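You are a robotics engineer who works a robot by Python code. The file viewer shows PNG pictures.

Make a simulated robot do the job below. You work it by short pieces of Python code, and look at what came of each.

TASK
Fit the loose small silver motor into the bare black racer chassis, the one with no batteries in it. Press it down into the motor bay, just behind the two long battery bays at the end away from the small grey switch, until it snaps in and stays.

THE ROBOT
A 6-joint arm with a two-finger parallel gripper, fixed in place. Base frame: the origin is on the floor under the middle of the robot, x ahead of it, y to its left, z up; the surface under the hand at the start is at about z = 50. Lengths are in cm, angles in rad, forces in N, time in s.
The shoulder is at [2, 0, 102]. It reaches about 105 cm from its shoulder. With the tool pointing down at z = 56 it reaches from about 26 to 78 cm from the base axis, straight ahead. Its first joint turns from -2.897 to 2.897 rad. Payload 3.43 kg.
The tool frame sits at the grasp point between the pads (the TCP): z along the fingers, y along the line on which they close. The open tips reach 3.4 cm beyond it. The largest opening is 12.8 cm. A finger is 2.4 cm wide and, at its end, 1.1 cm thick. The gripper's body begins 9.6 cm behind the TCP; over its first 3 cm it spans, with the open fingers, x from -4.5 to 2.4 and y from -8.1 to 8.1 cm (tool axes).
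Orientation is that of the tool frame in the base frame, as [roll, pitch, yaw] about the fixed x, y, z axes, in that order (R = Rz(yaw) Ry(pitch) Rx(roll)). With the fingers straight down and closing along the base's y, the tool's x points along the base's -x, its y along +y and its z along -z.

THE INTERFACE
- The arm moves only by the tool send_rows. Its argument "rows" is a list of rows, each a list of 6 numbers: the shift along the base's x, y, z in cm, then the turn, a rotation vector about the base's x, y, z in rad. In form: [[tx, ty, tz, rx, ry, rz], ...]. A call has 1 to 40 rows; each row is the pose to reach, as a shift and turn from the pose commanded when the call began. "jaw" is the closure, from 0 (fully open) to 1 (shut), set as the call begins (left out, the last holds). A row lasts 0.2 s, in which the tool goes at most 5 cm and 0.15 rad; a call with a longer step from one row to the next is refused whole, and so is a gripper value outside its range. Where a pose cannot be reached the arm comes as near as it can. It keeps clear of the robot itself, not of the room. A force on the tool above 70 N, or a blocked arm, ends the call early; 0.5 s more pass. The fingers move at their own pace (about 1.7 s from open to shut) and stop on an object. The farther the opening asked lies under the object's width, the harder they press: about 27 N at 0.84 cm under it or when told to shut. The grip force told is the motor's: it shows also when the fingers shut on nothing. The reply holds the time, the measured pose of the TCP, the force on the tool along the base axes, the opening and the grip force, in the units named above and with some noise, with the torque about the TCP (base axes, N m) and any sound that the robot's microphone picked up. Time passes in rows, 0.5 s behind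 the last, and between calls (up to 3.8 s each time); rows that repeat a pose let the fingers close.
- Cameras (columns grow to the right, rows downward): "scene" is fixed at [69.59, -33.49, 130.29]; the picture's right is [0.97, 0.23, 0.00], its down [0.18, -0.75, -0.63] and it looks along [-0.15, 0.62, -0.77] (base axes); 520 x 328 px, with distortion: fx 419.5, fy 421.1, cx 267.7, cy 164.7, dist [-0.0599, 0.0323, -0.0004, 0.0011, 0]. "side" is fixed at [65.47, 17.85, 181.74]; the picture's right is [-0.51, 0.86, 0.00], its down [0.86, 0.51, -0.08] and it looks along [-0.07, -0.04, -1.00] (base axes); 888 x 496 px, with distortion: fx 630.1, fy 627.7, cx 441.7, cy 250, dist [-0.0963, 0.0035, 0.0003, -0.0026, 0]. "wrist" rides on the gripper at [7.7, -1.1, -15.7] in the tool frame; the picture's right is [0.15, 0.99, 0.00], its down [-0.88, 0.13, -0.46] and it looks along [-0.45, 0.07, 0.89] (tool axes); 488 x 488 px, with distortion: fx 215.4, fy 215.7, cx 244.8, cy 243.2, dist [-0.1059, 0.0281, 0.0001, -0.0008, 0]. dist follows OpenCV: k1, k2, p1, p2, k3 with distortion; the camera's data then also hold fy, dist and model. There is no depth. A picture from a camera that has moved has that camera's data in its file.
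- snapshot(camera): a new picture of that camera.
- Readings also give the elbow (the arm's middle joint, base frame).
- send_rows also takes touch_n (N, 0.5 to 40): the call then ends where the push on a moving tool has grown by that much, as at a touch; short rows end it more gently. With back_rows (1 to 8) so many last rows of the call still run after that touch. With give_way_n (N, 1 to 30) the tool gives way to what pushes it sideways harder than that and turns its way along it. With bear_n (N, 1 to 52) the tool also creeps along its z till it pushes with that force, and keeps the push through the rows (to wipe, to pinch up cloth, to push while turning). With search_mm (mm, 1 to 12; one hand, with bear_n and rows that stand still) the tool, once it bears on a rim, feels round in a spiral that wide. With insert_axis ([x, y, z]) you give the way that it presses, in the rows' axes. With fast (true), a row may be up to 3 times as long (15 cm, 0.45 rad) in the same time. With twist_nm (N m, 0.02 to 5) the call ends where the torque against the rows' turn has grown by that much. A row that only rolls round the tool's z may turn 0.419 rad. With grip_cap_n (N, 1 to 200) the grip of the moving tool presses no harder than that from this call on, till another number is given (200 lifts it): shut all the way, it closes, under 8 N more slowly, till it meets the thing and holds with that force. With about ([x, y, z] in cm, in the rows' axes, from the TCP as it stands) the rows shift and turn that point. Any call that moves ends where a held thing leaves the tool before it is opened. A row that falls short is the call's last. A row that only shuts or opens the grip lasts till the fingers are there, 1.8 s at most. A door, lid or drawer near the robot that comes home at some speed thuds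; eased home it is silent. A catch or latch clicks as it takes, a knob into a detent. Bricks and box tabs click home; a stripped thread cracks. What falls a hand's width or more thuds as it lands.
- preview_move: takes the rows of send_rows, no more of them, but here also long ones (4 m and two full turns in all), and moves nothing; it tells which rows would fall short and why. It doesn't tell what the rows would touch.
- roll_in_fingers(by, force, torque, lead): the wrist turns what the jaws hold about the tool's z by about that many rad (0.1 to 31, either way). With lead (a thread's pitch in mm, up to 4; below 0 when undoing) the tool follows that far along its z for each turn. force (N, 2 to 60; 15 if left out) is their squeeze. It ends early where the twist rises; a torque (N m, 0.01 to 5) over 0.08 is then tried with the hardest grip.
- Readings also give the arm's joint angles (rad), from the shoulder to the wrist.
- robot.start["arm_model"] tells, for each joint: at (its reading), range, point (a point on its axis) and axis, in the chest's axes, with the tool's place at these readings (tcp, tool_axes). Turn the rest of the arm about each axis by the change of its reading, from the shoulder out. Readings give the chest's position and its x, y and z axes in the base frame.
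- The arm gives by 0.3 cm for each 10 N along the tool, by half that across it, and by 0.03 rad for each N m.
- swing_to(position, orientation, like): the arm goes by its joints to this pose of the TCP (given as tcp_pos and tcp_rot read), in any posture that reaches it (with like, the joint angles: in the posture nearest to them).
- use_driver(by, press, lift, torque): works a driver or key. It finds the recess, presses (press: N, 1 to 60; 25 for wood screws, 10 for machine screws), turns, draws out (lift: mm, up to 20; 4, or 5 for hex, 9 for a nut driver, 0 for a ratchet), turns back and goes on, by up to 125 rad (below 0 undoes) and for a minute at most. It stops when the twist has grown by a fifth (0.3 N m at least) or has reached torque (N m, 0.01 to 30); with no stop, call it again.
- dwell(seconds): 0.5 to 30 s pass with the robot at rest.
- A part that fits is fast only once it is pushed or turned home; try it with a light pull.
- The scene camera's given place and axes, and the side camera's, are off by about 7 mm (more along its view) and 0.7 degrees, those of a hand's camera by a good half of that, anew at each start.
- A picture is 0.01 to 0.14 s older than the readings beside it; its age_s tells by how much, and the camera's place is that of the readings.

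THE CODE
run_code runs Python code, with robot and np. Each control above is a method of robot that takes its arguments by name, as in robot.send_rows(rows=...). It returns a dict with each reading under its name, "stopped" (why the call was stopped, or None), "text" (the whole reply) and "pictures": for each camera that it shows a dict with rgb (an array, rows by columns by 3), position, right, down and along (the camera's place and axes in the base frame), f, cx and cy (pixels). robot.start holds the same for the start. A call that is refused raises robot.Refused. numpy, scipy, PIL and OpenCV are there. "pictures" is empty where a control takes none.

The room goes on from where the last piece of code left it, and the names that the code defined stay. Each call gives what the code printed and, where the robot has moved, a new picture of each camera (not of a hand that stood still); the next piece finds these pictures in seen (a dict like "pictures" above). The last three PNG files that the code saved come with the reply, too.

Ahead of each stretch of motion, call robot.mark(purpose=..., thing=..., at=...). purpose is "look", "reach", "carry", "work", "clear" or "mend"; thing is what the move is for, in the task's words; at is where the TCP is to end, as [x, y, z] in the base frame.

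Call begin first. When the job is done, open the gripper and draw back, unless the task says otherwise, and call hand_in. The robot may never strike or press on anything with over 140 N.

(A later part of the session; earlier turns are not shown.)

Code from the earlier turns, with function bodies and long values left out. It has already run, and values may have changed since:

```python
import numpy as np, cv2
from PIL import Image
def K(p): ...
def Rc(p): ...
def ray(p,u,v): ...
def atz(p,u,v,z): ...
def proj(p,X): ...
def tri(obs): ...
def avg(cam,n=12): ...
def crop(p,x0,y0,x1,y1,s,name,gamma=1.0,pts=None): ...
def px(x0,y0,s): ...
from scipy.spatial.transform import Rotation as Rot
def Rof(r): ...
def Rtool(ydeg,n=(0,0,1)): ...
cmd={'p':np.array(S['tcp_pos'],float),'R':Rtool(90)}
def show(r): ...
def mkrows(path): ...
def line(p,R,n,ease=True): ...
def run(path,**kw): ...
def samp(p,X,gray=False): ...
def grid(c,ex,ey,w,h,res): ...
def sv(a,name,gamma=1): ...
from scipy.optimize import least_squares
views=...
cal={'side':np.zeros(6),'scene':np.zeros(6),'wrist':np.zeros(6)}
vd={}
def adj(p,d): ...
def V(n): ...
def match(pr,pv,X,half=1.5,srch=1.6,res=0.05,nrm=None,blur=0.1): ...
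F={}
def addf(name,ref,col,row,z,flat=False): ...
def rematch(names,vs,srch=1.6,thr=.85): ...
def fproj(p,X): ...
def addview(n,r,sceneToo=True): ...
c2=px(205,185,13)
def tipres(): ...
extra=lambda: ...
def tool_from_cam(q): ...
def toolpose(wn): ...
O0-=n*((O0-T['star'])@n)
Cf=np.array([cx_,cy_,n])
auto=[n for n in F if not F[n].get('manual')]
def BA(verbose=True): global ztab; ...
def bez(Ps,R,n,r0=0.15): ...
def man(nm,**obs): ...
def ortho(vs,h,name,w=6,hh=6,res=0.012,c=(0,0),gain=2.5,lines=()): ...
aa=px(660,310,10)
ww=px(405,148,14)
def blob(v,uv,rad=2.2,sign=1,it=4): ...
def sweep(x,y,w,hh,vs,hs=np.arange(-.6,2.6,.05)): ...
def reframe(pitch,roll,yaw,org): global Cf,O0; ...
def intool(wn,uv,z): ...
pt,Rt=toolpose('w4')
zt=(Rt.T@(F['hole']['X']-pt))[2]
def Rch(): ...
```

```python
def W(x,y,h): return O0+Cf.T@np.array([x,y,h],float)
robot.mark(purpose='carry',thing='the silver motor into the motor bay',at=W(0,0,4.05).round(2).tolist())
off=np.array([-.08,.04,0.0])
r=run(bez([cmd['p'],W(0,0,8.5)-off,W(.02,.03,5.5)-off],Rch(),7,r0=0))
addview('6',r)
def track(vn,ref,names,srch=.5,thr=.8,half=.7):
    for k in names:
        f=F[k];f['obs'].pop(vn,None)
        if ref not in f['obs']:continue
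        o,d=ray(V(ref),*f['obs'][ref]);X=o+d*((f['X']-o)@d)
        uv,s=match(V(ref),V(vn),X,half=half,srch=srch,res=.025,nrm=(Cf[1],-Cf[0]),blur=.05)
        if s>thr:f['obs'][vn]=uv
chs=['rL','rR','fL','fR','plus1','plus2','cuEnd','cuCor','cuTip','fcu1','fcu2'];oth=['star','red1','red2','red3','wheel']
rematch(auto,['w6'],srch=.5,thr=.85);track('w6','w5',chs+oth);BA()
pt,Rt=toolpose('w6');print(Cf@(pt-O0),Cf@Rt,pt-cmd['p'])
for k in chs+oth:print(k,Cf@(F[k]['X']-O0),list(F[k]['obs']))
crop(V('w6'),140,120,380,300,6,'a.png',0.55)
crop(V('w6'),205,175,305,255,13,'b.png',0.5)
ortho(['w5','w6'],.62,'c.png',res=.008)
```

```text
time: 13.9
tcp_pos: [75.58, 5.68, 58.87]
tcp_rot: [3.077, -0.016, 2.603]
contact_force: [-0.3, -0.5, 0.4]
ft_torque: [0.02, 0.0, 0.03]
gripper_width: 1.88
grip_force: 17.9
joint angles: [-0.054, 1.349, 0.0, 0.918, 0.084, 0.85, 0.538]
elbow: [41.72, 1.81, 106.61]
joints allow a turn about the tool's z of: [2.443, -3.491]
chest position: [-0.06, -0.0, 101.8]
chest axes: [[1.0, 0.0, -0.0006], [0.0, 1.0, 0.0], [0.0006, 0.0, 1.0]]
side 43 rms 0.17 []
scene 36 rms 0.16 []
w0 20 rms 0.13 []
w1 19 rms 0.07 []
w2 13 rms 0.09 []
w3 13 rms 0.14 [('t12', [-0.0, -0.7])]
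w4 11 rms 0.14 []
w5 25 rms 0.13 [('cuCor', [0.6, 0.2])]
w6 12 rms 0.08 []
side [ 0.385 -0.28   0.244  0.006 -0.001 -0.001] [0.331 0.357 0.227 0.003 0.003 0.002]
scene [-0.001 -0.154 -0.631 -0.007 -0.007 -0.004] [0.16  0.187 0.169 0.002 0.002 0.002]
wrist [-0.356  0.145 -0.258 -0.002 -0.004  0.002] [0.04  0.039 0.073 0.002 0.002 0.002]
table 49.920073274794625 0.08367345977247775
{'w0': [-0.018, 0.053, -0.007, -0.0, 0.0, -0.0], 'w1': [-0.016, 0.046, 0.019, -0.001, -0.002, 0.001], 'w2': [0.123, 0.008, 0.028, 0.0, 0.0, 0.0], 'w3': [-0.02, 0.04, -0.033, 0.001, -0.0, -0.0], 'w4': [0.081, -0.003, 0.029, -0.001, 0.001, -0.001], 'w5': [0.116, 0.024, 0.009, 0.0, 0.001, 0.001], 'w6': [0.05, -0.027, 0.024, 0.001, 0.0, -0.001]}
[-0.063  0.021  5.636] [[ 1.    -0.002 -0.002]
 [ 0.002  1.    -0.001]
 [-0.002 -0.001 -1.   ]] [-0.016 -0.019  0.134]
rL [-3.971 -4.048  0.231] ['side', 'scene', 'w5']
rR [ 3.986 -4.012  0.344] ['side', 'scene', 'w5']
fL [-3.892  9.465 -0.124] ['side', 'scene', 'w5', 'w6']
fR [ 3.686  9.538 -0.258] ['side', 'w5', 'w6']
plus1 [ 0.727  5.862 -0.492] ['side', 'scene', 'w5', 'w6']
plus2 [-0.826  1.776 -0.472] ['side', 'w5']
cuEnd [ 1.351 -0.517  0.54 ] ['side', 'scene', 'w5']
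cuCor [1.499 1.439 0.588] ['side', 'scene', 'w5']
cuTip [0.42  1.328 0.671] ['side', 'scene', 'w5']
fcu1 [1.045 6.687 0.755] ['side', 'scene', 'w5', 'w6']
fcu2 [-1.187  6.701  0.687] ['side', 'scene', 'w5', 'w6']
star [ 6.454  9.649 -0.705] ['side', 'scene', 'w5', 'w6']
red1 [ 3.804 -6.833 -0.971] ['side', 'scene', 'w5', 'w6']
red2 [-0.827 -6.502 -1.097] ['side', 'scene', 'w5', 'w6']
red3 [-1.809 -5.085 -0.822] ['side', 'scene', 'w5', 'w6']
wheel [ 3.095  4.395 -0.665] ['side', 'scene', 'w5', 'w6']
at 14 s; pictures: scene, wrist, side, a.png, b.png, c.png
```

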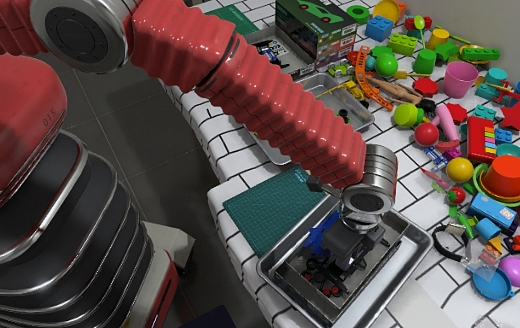

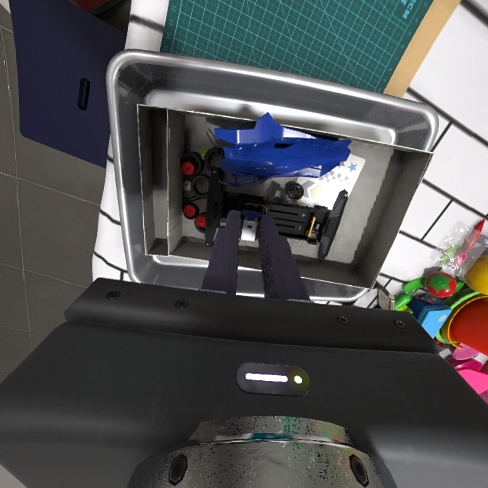

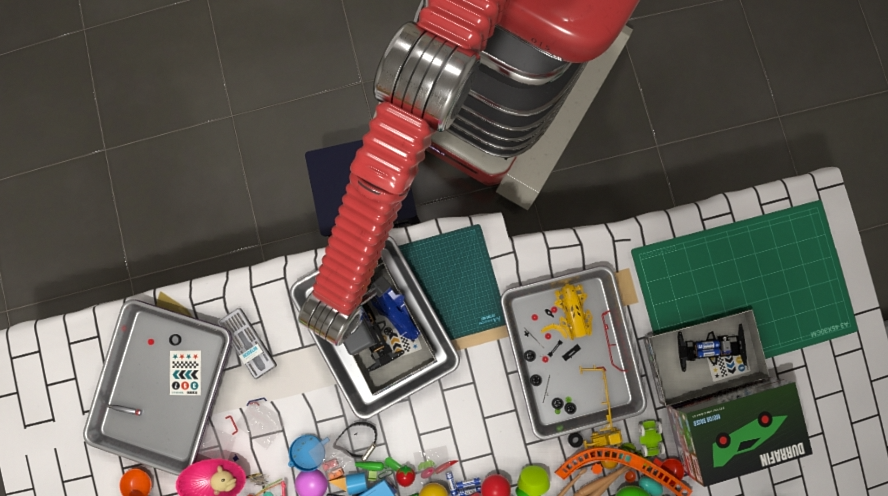

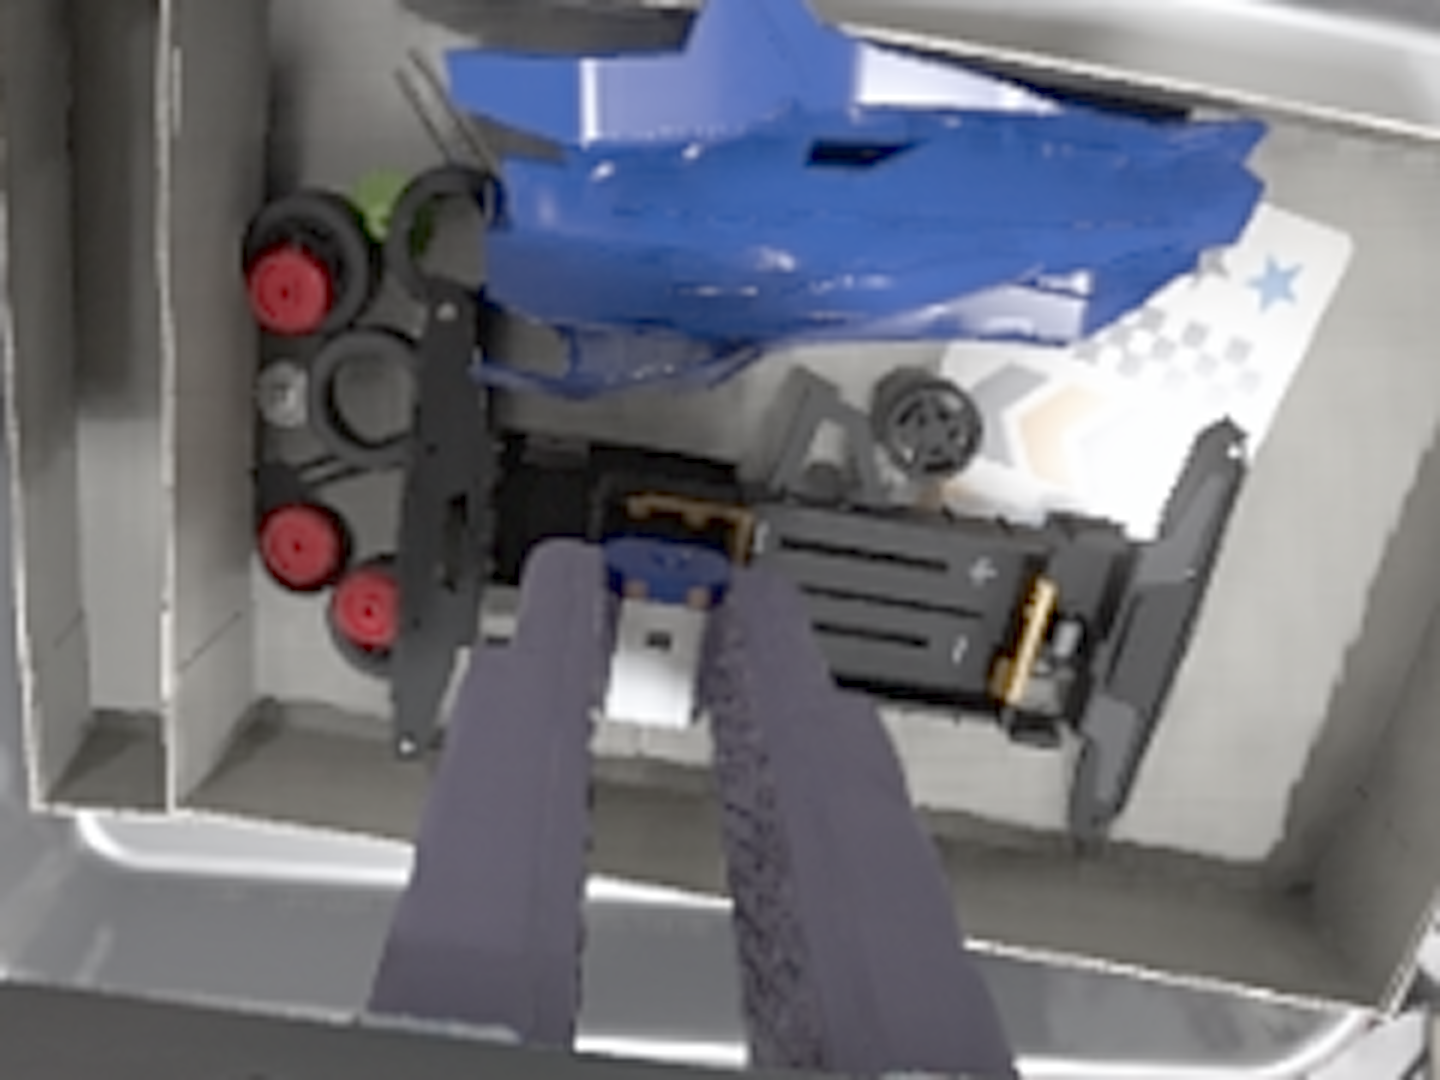

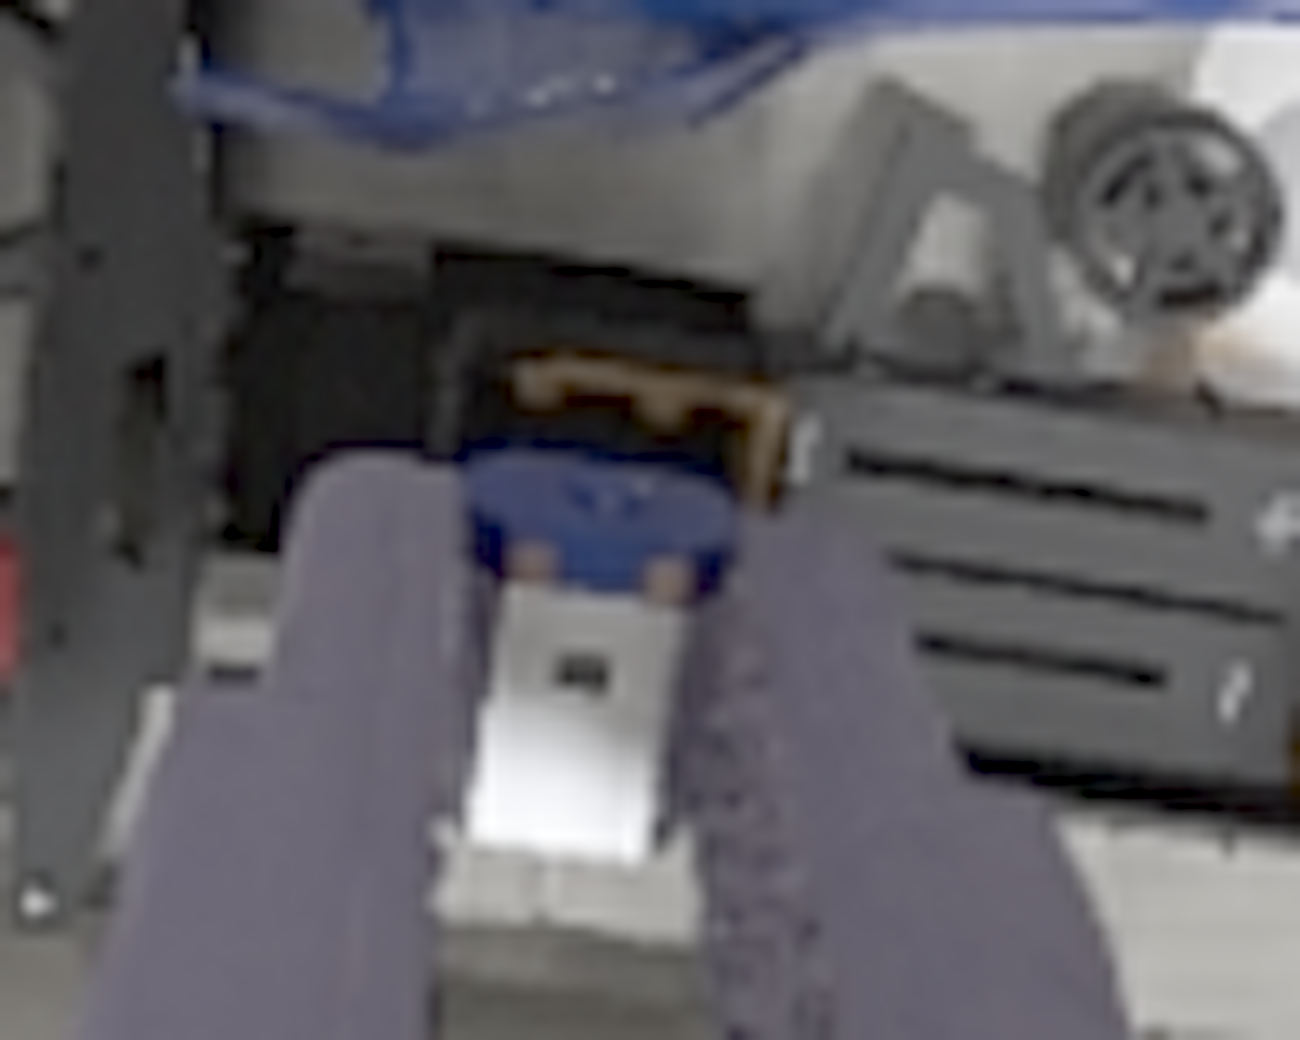

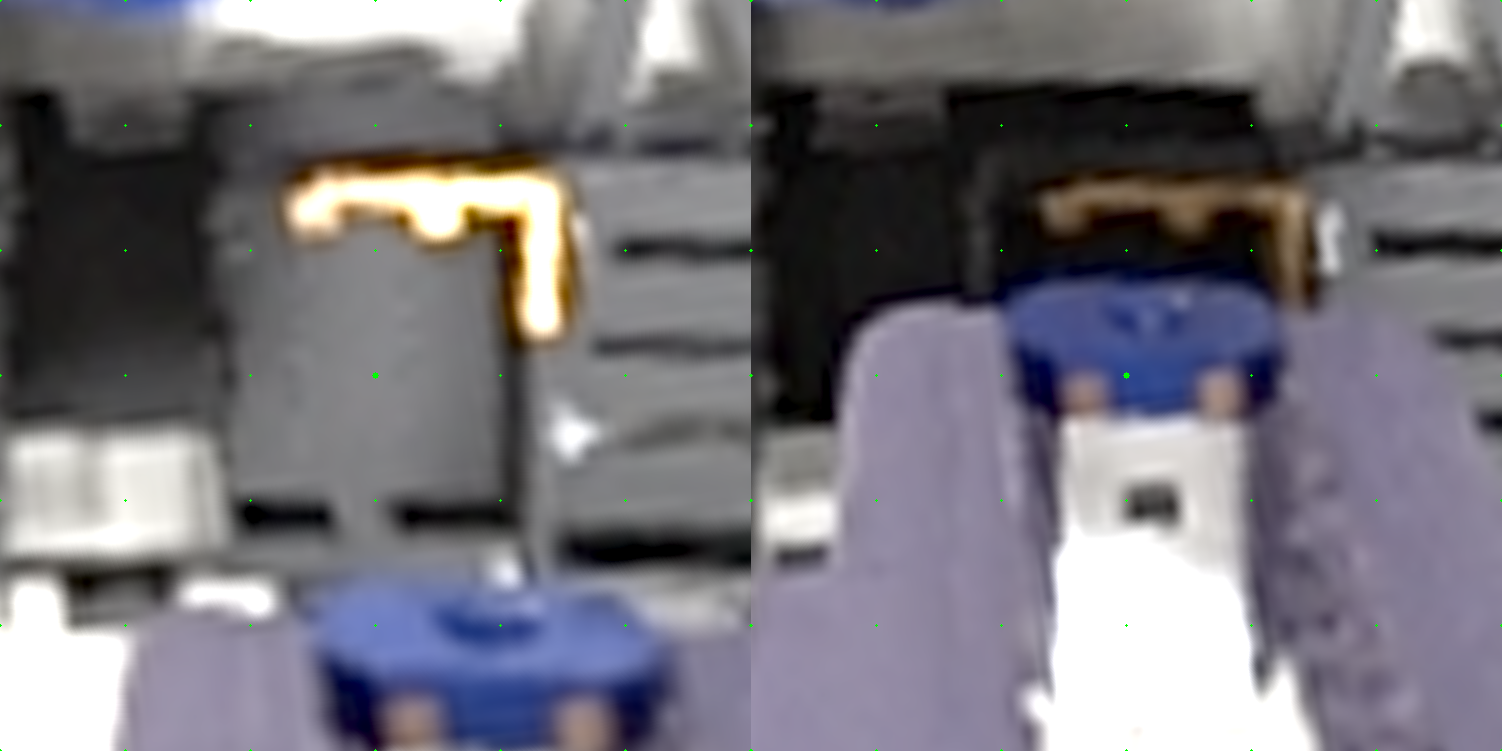

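```python
off=toolpose('w6')[0]-cmd['p']
robot.mark(purpose='carry',thing='the silver motor into the motor bay',at=W(0,0,4.05).round(2).tolist())
path=[(W(0,.01,h)-off,Rch()) for h in[5.35,5.05,4.8,4.6,4.45,4.3,4.18,4.06,3.94,3.82,3.7,3.58]]
r=run(path,touch_n=3)
addview('7',r)
rematch(auto,['w7'],srch=.5,thr=.85)
def pnp(vn,ref,names):
    # pose of a wrist view against the given fixed features
    track(vn,ref,names);ks=[k for k in F if vn in F[k]['obs'] and (k in names or k in auto)]
    X=np.array([F[k]['X'] for k in ks]);U=np.array([F[k]['obs'][vn] for k in ks])
    def res(d): return np.r_[(fproj(adj(views[vn]['p'],cal['wrist']+d),X)-U).ravel()/.2,d/np.array([.08,.08,.08,.0015,.0015,.0015])]
    s=least_squares(res,np.zeros(6),loss='soft_l1',x_scale='jac');vd[vn]=s.x;print(ks,np.abs(s.fun[:-6]).mean()*.2)
pnp('w7','w6',oth);track('w7','w6',chs)
print({k:(F[k]['obs']['w7']-proj(V('w7'),F[k]['X'])[0]).round(2) for k in chs if 'w7' in F[k]['obs']})
pt,Rt=toolpose('w7');print(Cf@(pt-O0),Cf@Rt,Cf@r['contact_force'])
crop(V('w7'),140,120,380,300,6,'a.png',0.55,pts=proj(V('w7'),[F[k]['X'] for k in chs]))
crop(V('w7'),205,175,305,255,13,'b.png',0.5)
crop(V('scene7'),295,205,385,300,11,'c.png',0.5)
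```

```text
STOPPED stopped in row 9: the force on the tool changed by as much as was asked; the commanded pose now lies on the row's line, as far along as the tool got
time: 16.2
tcp_pos: [75.51, 5.82, 57.42]
tcp_rot: [3.075, -0.016, 2.603]
contact_force: [-0.2, 0.2, 1.7]
ft_torque: [0.0, 0.04, 0.02]
gripper_width: 1.88
grip_force: 18.1
joint angles: [-0.056, 1.381, 0.0, 0.894, 0.086, 0.845, 0.538]
elbow: [41.86, 2.16, 105.78]
joints allow a turn about the tool's z of: [2.443, -3.491]
chest position: [-0.07, -0.0, 101.8]
chest axes: [[1.0, 0.0, -0.0005], [0.0, 1.0, 0.0], [0.0005, 0.0, 1.0]]
stopped in row 9: the force on the tool changed by as much as was asked; the commanded pose now lies on the row's line, as far along as the tool got
['t1', 't5', 't9', 'star', 'red1', 'red2', 'red3', 'wheel'] 0.13867826202968292
{'fL': array([0.71, 0.22]), 'fR': array([0.55, 0.18]), 'plus1': array([0.5 , 0.18]), 'fcu1': array([0.29, 0.33]), 'fcu2': array([0.47, 0.09])}
[-0.006  0.044  4.238] [[ 1.    -0.001 -0.002]
 [ 0.001  1.     0.002]
 [-0.002  0.002 -1.   ]] [0.305 0.182 1.686]
at 16 s; pictures: scene, wrist, side, a.png, b.png, c.png
```

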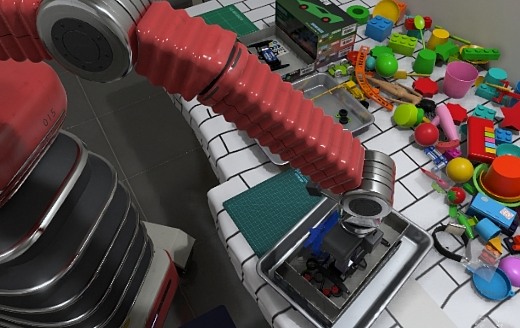

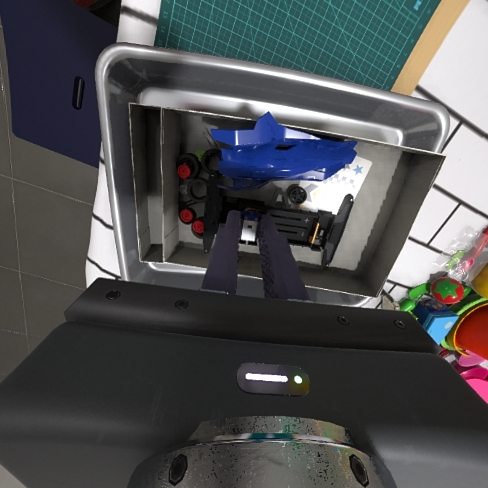

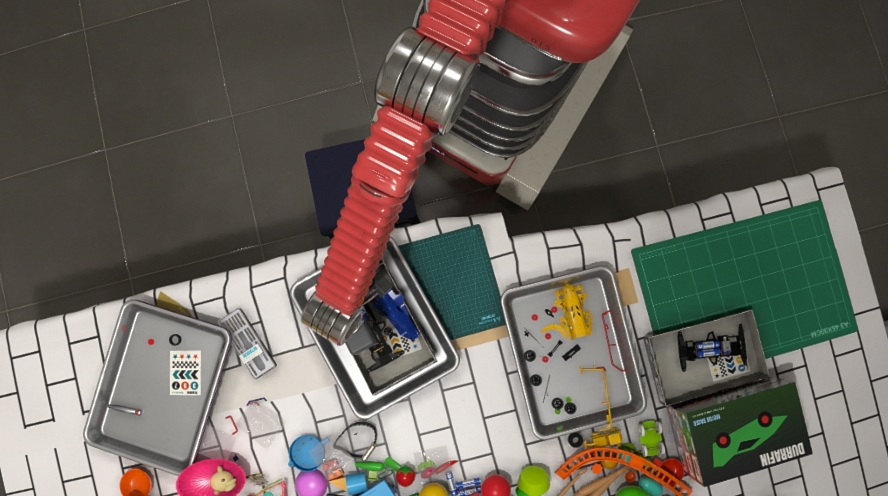

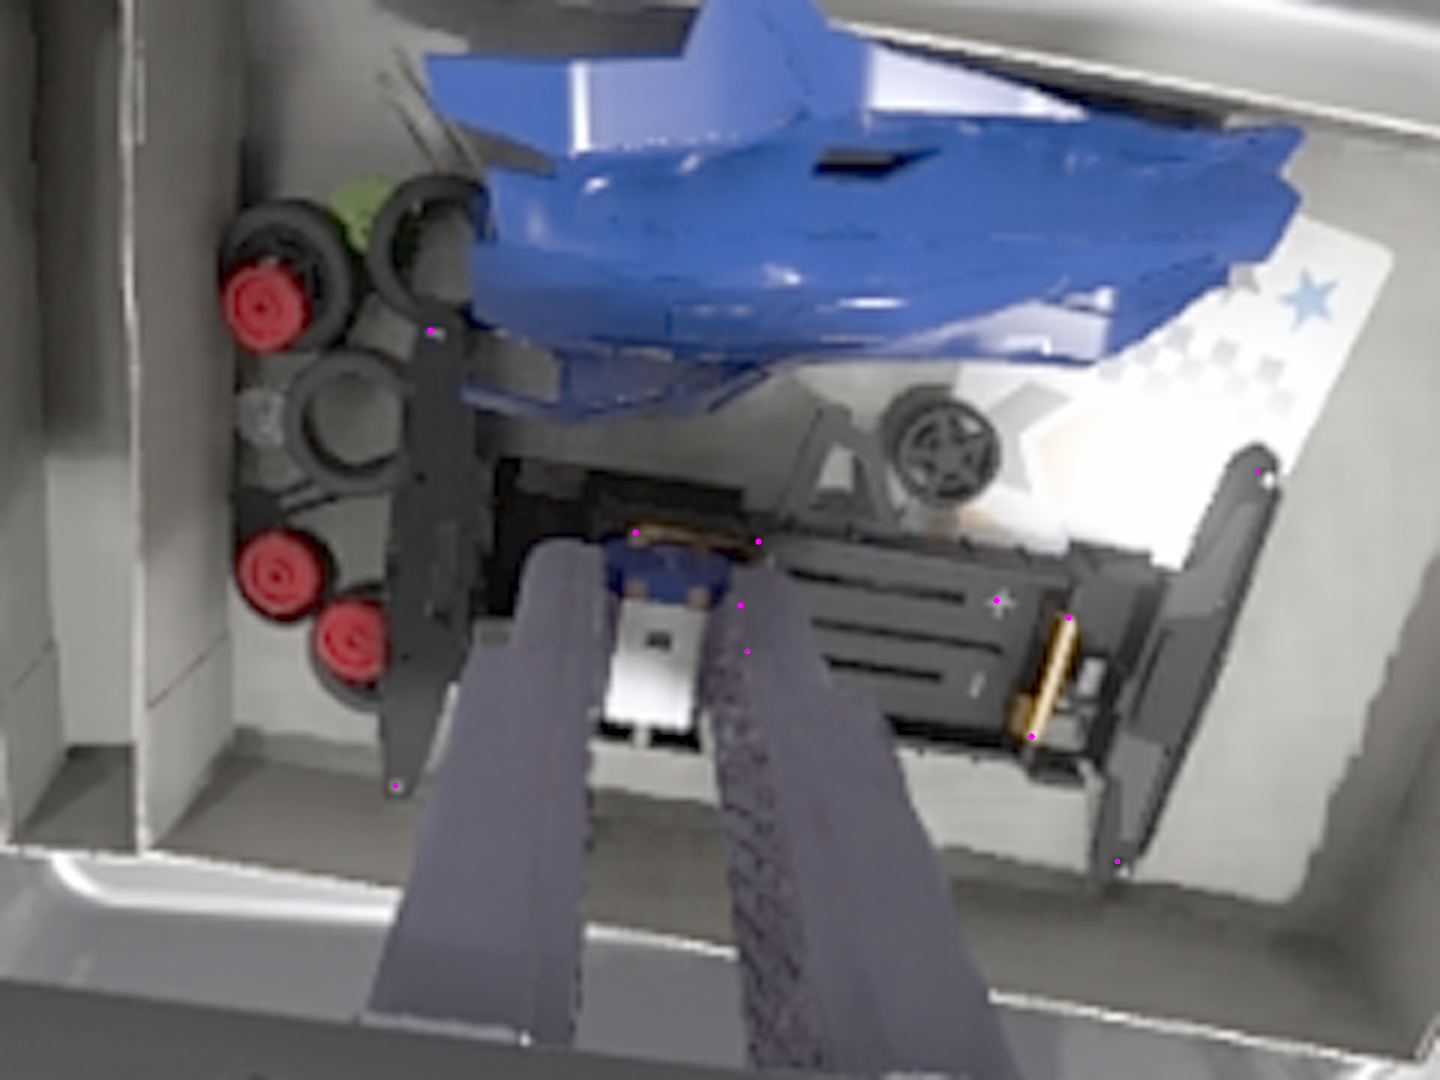

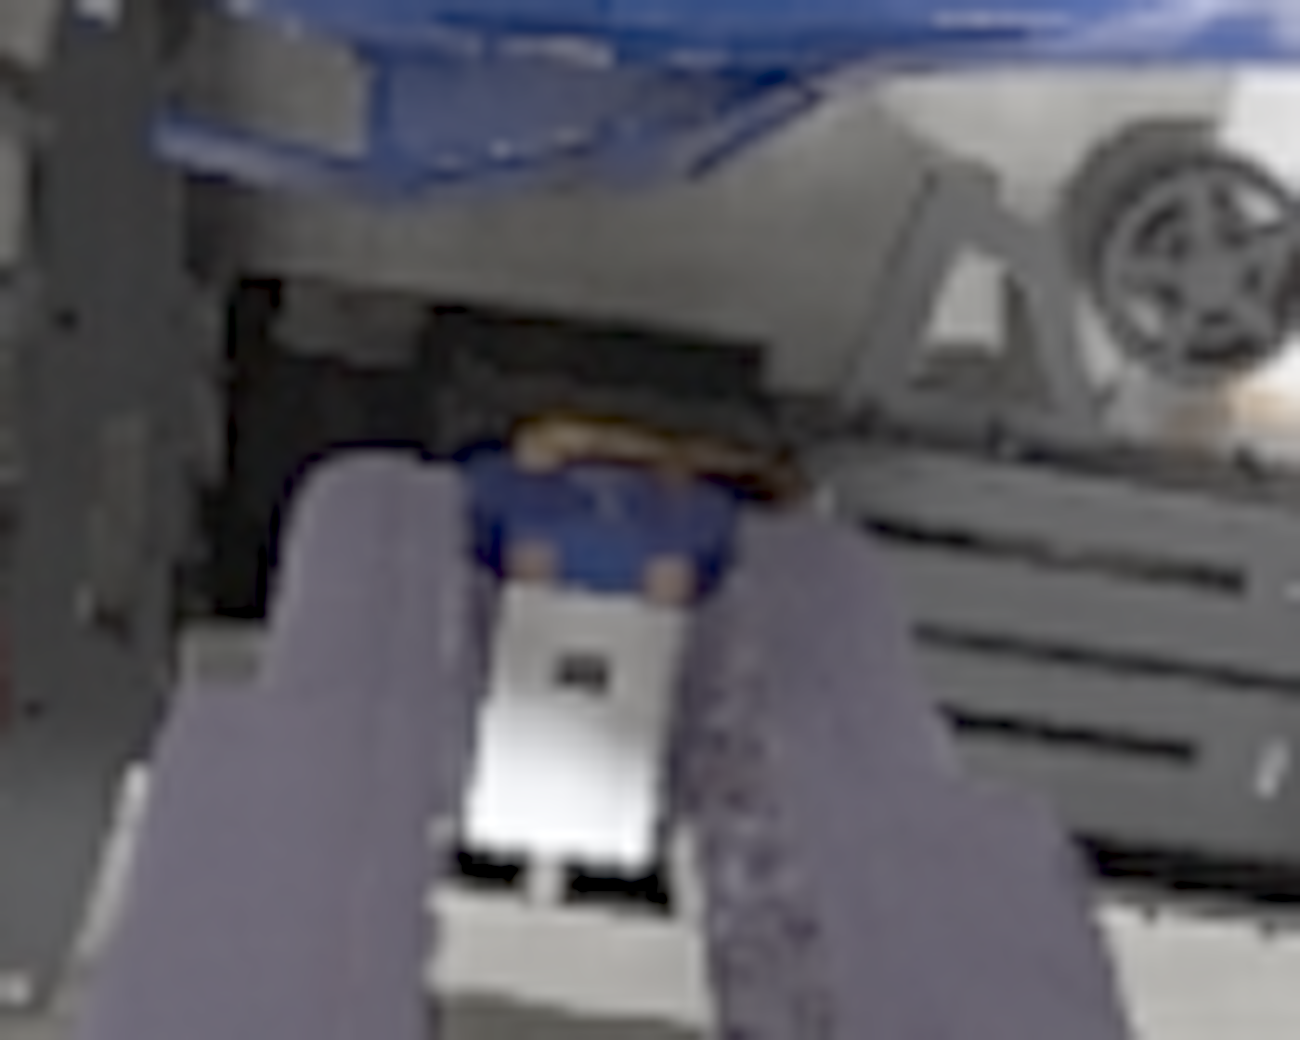

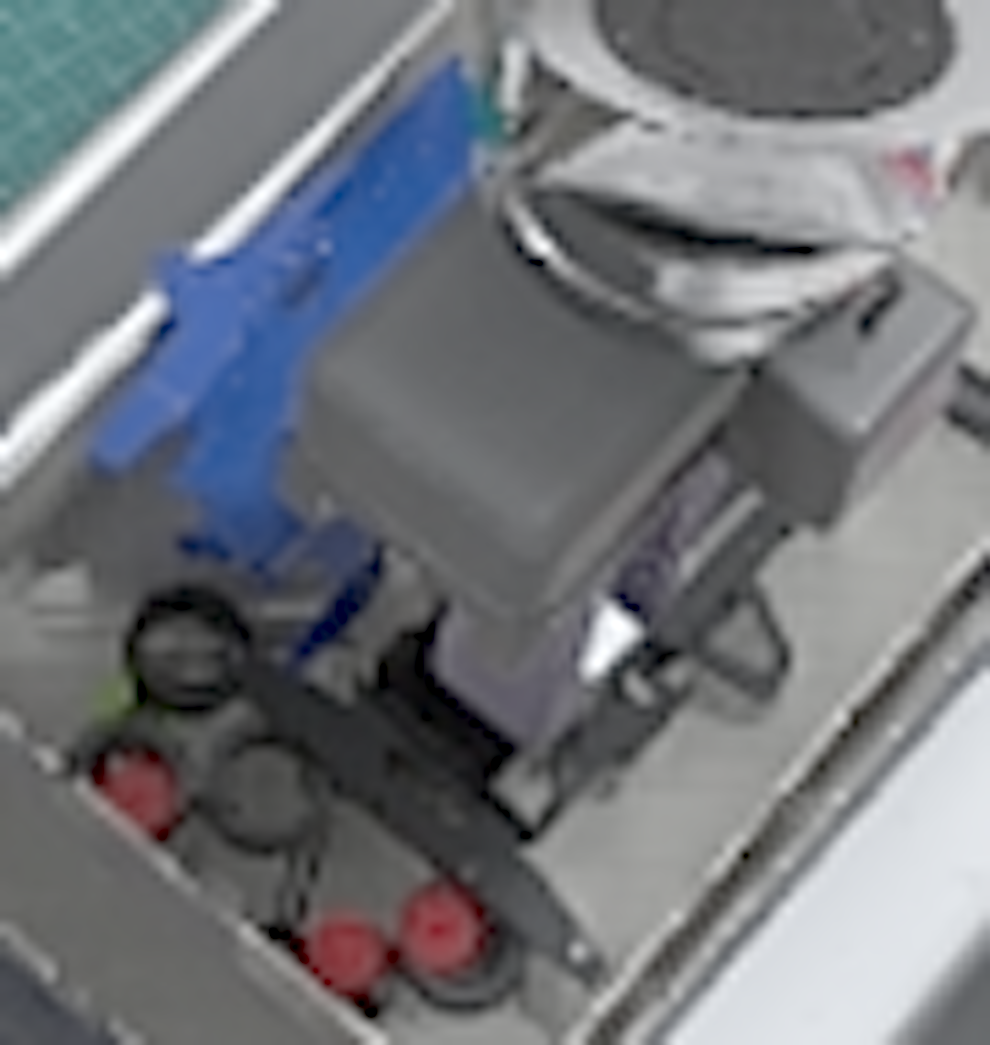

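```python
robot.mark(purpose='work',thing='press the silver motor down into the motor bay',at=W(0,0,3.9).round(2).tolist())
r=run([(cmd['p'],cmd['R'])]*4,bear_n=9)
print('F',Cf@r['contact_force'],'T',Cf@r['ft_torque'])
def lever(r,z=3.6):
    f=np.array(r['contact_force']);t=np.array(r['ft_torque'])*100;Rt=Rof(r);f=Rt.T@f;t=Rt.T@t
    return f,t,np.array([(z*f[0]-t[1])/f[2],(t[0]+z*f[1])/f[2]])
print(lever(r))
def look(nm,r,ref):
    addview(nm,r);w='w'+nm
    rematch(auto,[w],srch=.5,thr=.85);pnp(w,ref,oth);track(w,ref,chs)
    print({k:(F[k]['obs'][w]-proj(V(w),F[k]['X'])[0]).round(2) for k in chs if w in F[k]['obs']})
    pt,Rt=toolpose(w);print('tcp in chassis',Cf@(pt-O0),Cf@(np.array(r['tcp_pos'])-O0))
    crop(V(w),140,120,380,300,6,'a.png',0.55,pts=proj(V(w),[F[k]['X'] for k in chs]))
    crop(V(w),205,175,305,255,13,'b.png',0.5)
    crop(V('scene'+nm),295,205,385,300,11,'c.png',0.5)
look('8',r,'w7')
```

```text
time: 17.1
tcp_pos: [75.5, 5.83, 57.38]
tcp_rot: [3.073, -0.013, 2.605]
contact_force: [-1.4, -2.1, 8.7]
mean force: [-0.39, -1.97, 6.79]
ft_torque: [0.07, -0.02, -0.03]
gripper_width: 1.88
grip_force: 17.8
joint angles: [-0.056, 1.379, 0.0, 0.897, 0.087, 0.841, 0.538]
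elbow: [41.86, 2.16, 105.78]
joints allow a turn about the tool's z of: [2.443, -3.491]
chest position: [-0.09, -0.0, 101.8]
chest axes: [[1.0, 0.0, -0.0003], [0.0, 1.0, 0.0], [0.0003, 0.0, 1.0]]
F [ 0.287 -1.938  8.844] T [-0.071  0.017 -0.03 ]
(array([ 0.243, -1.919, -8.85 ]), array([-7.077,  1.656,  3.029]), array([0.088, 1.58 ]))
['t1', 't5', 't9', 'star', 'red1', 'red2', 'red3', 'wheel'] 0.2386524792948128
{'fL': array([0.8 , 0.13]), 'fR': array([0.7, 0.2]), 'plus1': array([0.54, 0.03]), 'fcu1': array([0.32, 0.24]), 'fcu2': array([ 0.45, -0.03])}
tcp in chassis [0.018 0.052 4.212] [0.061 0.17  4.117]
at 17 s; pictures: scene, wrist, side, a.png, b.png, c.png
```

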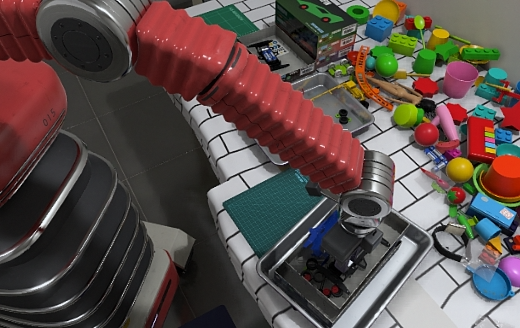

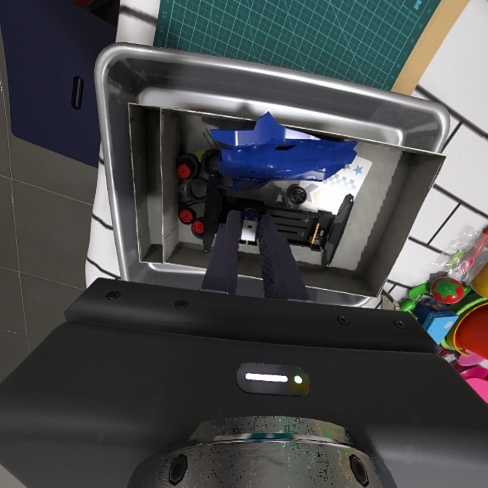

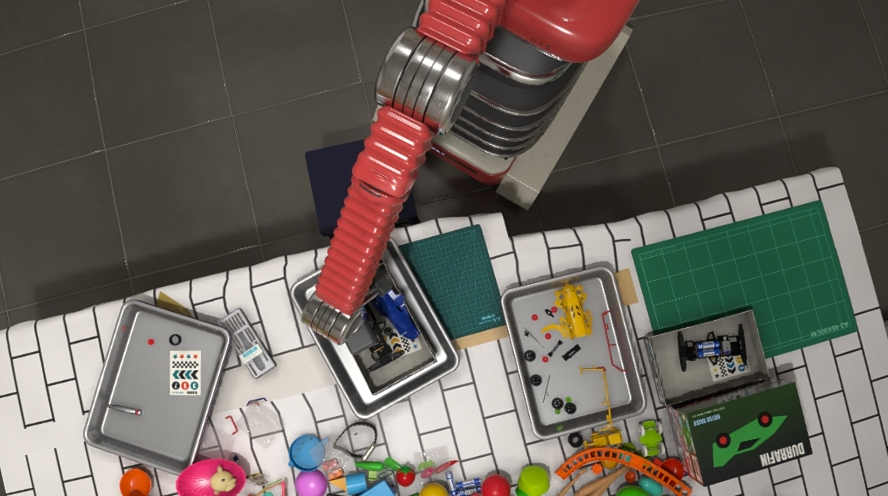

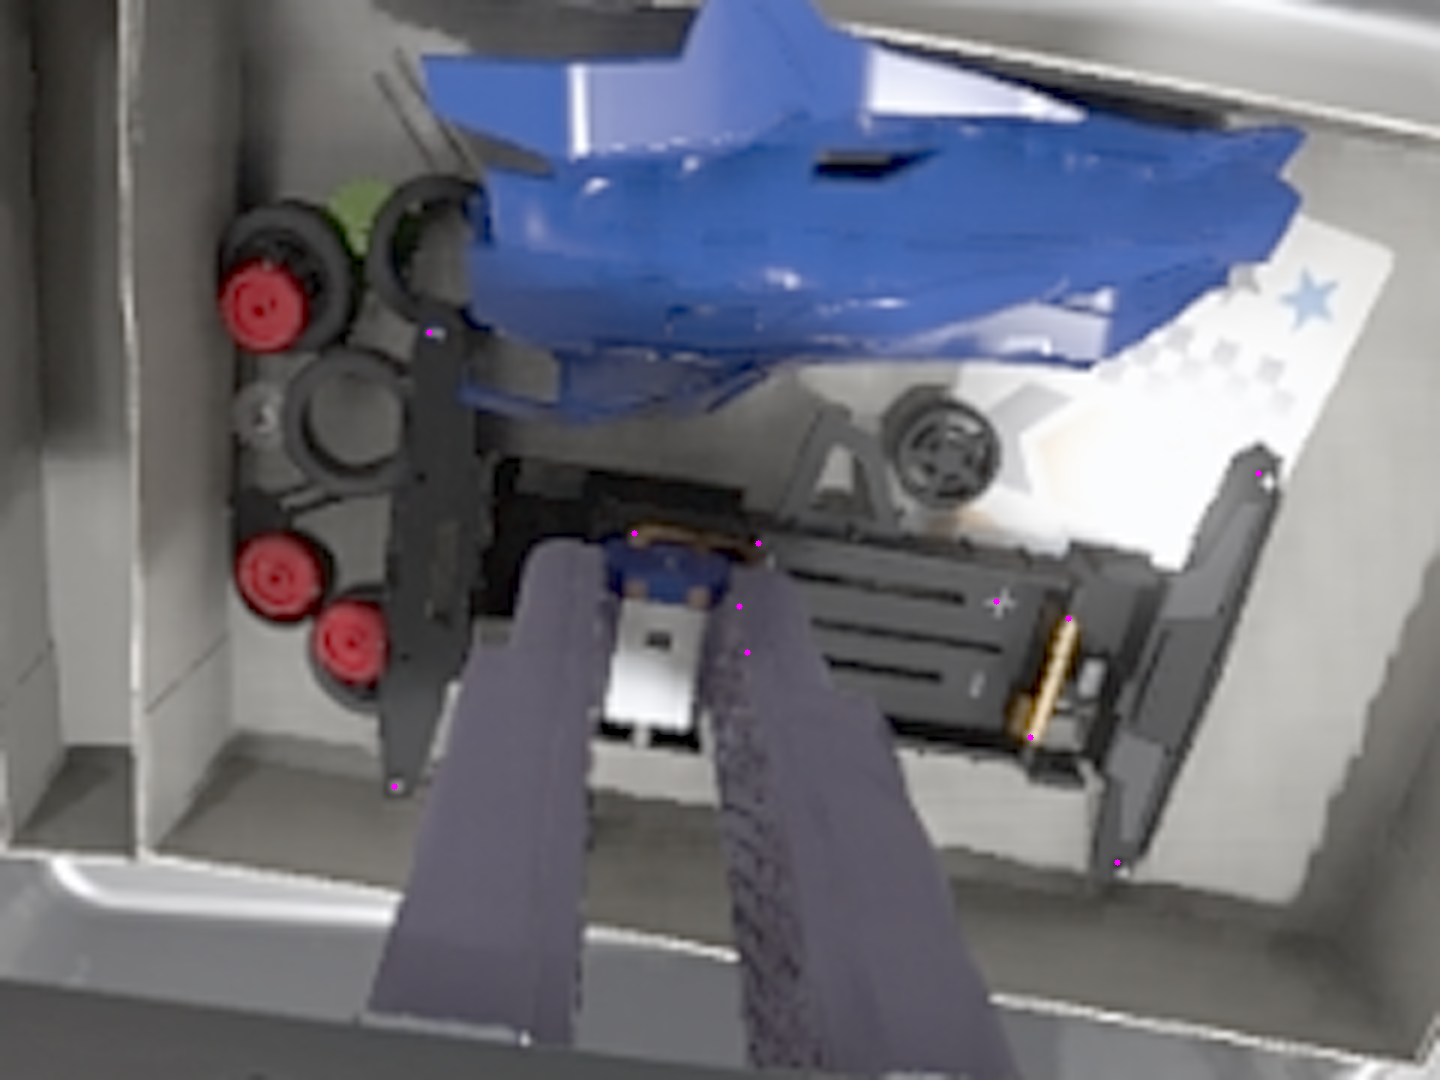

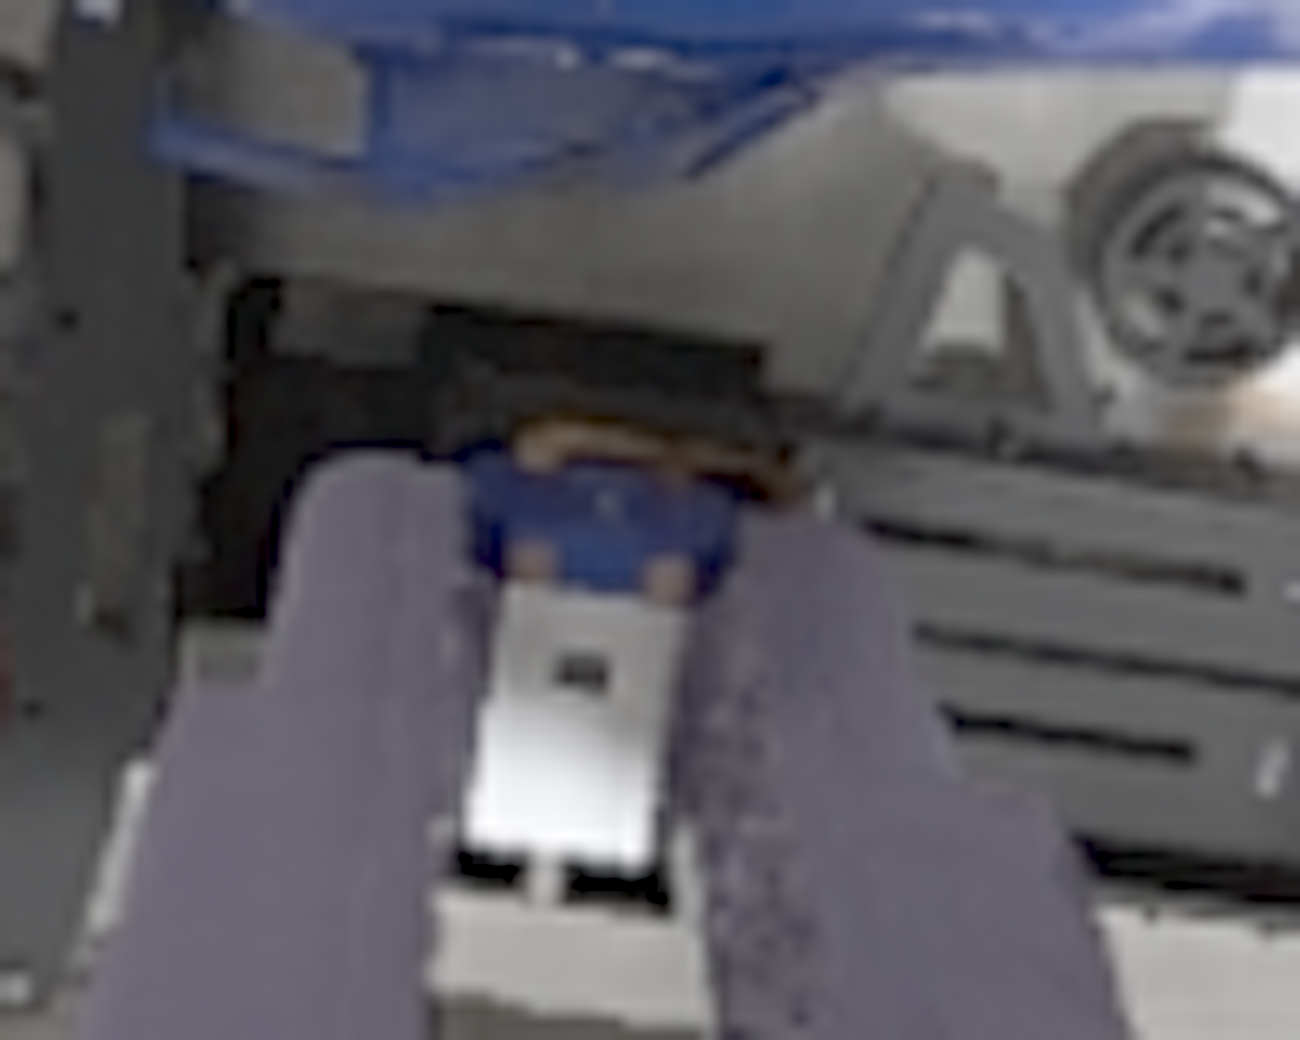

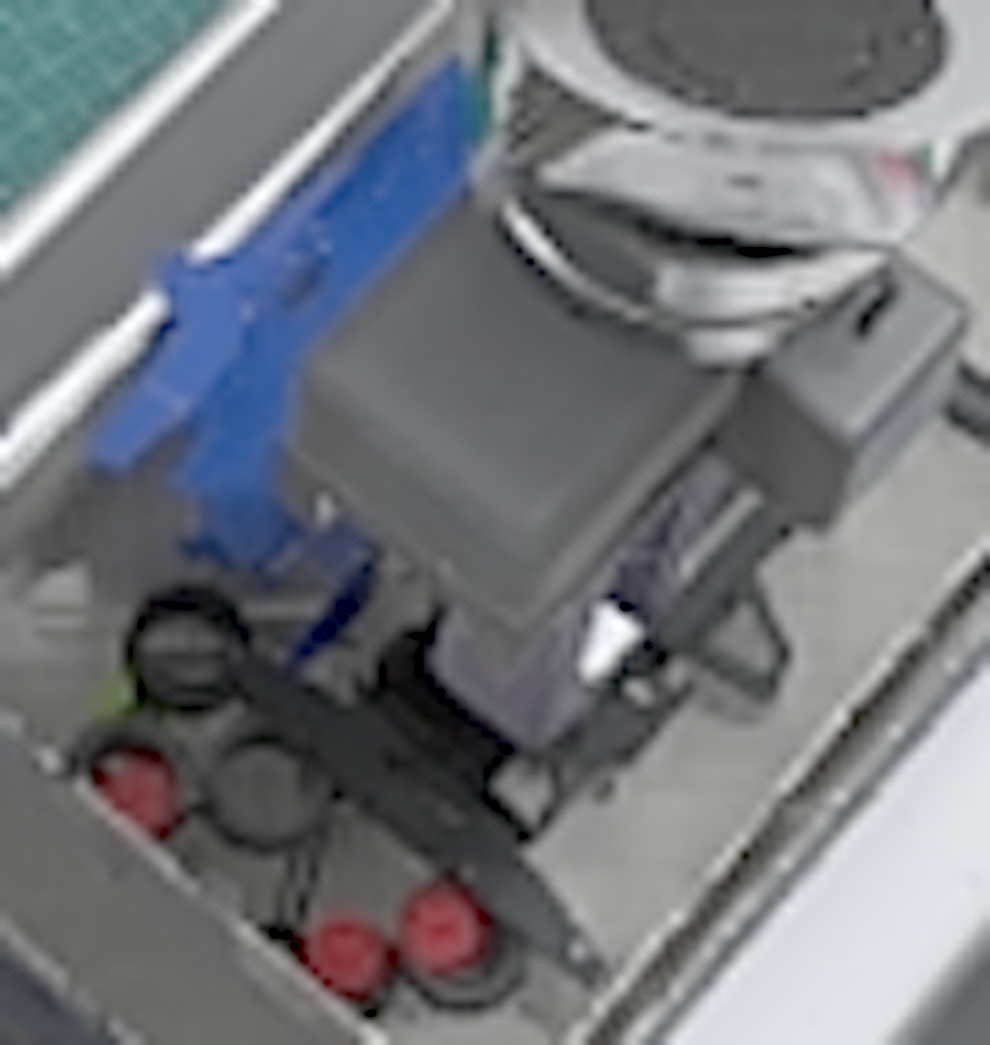

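```python
robot.mark(purpose='clear',thing='let the silver motor go in the motor bay',at=W(0,0.05,4.25).round(2).tolist())
r=run([(cmd['p']+Cf[2]*0.28,cmd['R'])])
print('F',Cf@r['contact_force'],Cf@(np.array(r['tcp_pos'])-O0))
h=(Cf@(np.array(r['tcp_pos'])-O0))[2]
if h<4.42 and (Cf@r['contact_force'])[2]<2.0:
    r=run([(cmd['p'],cmd['R'])],jaw=0.79)
look('9',r,'w8')
```

```text
time: 17.7
tcp_pos: [75.46, 5.81, 57.42]
tcp_rot: [3.073, -0.015, 2.605]
contact_force: [0.5, 0.1, 1.0]
ft_torque: [0.0, -0.02, -0.05]
gripper_width: 1.88
grip_force: 18.0
joint angles: [-0.056, 1.377, 0.0, 0.901, 0.086, 0.841, 0.538]
elbow: [42.05, 2.2, 105.85]
joints allow a turn about the tool's z of: [2.443, -3.491]
chest position: [-0.06, -0.0, 101.8]
chest axes: [[1.0, 0.0, -0.0005], [0.0, 1.0, 0.0], [0.0005, 0.0, 1.0]]
F [-0.361  0.408  0.982] [0.086 0.135 4.158]
time: 18.5
tcp_pos: [75.41, 5.71, 57.49]
tcp_rot: [3.075, -0.017, 2.606]
contact_force: [-0.7, -1.3, 3.4]
mean force: [-0.21, -0.61, 3.17]
ft_torque: [0.01, -0.03, 0.01]
gripper_width: 2.64
grip_force: 0.1
joint angles: [-0.056, 1.377, 0.0, 0.902, 0.086, 0.84, 0.538]
elbow: [41.9, 2.36, 105.71]
joints allow a turn about the tool's z of: [2.443, -3.491]
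chest position: [-0.07, -0.0, 101.8]
chest axes: [[1.0, 0.0, -0.0005], [0.0, 1.0, 0.0], [0.0005, 0.0, 1.0]]
['t1', 't5', 't9', 'star', 'red1', 'red2', 'red3', 'wheel'] 0.173349091382482
{'fL': array([1.24, 0.13]), 'fR': array([1.05, 0.05]), 'plus1': array([0.87, 0.13]), 'fcu1': array([0.59, 0.13]), 'fcu2': array([0.8 , 0.15])}
tcp in chassis [ 0.086 -0.175  4.271] [0.079 0.029 4.236]
at 18 s; pictures: scene, wrist, side, a.png, b.png, c.png
```

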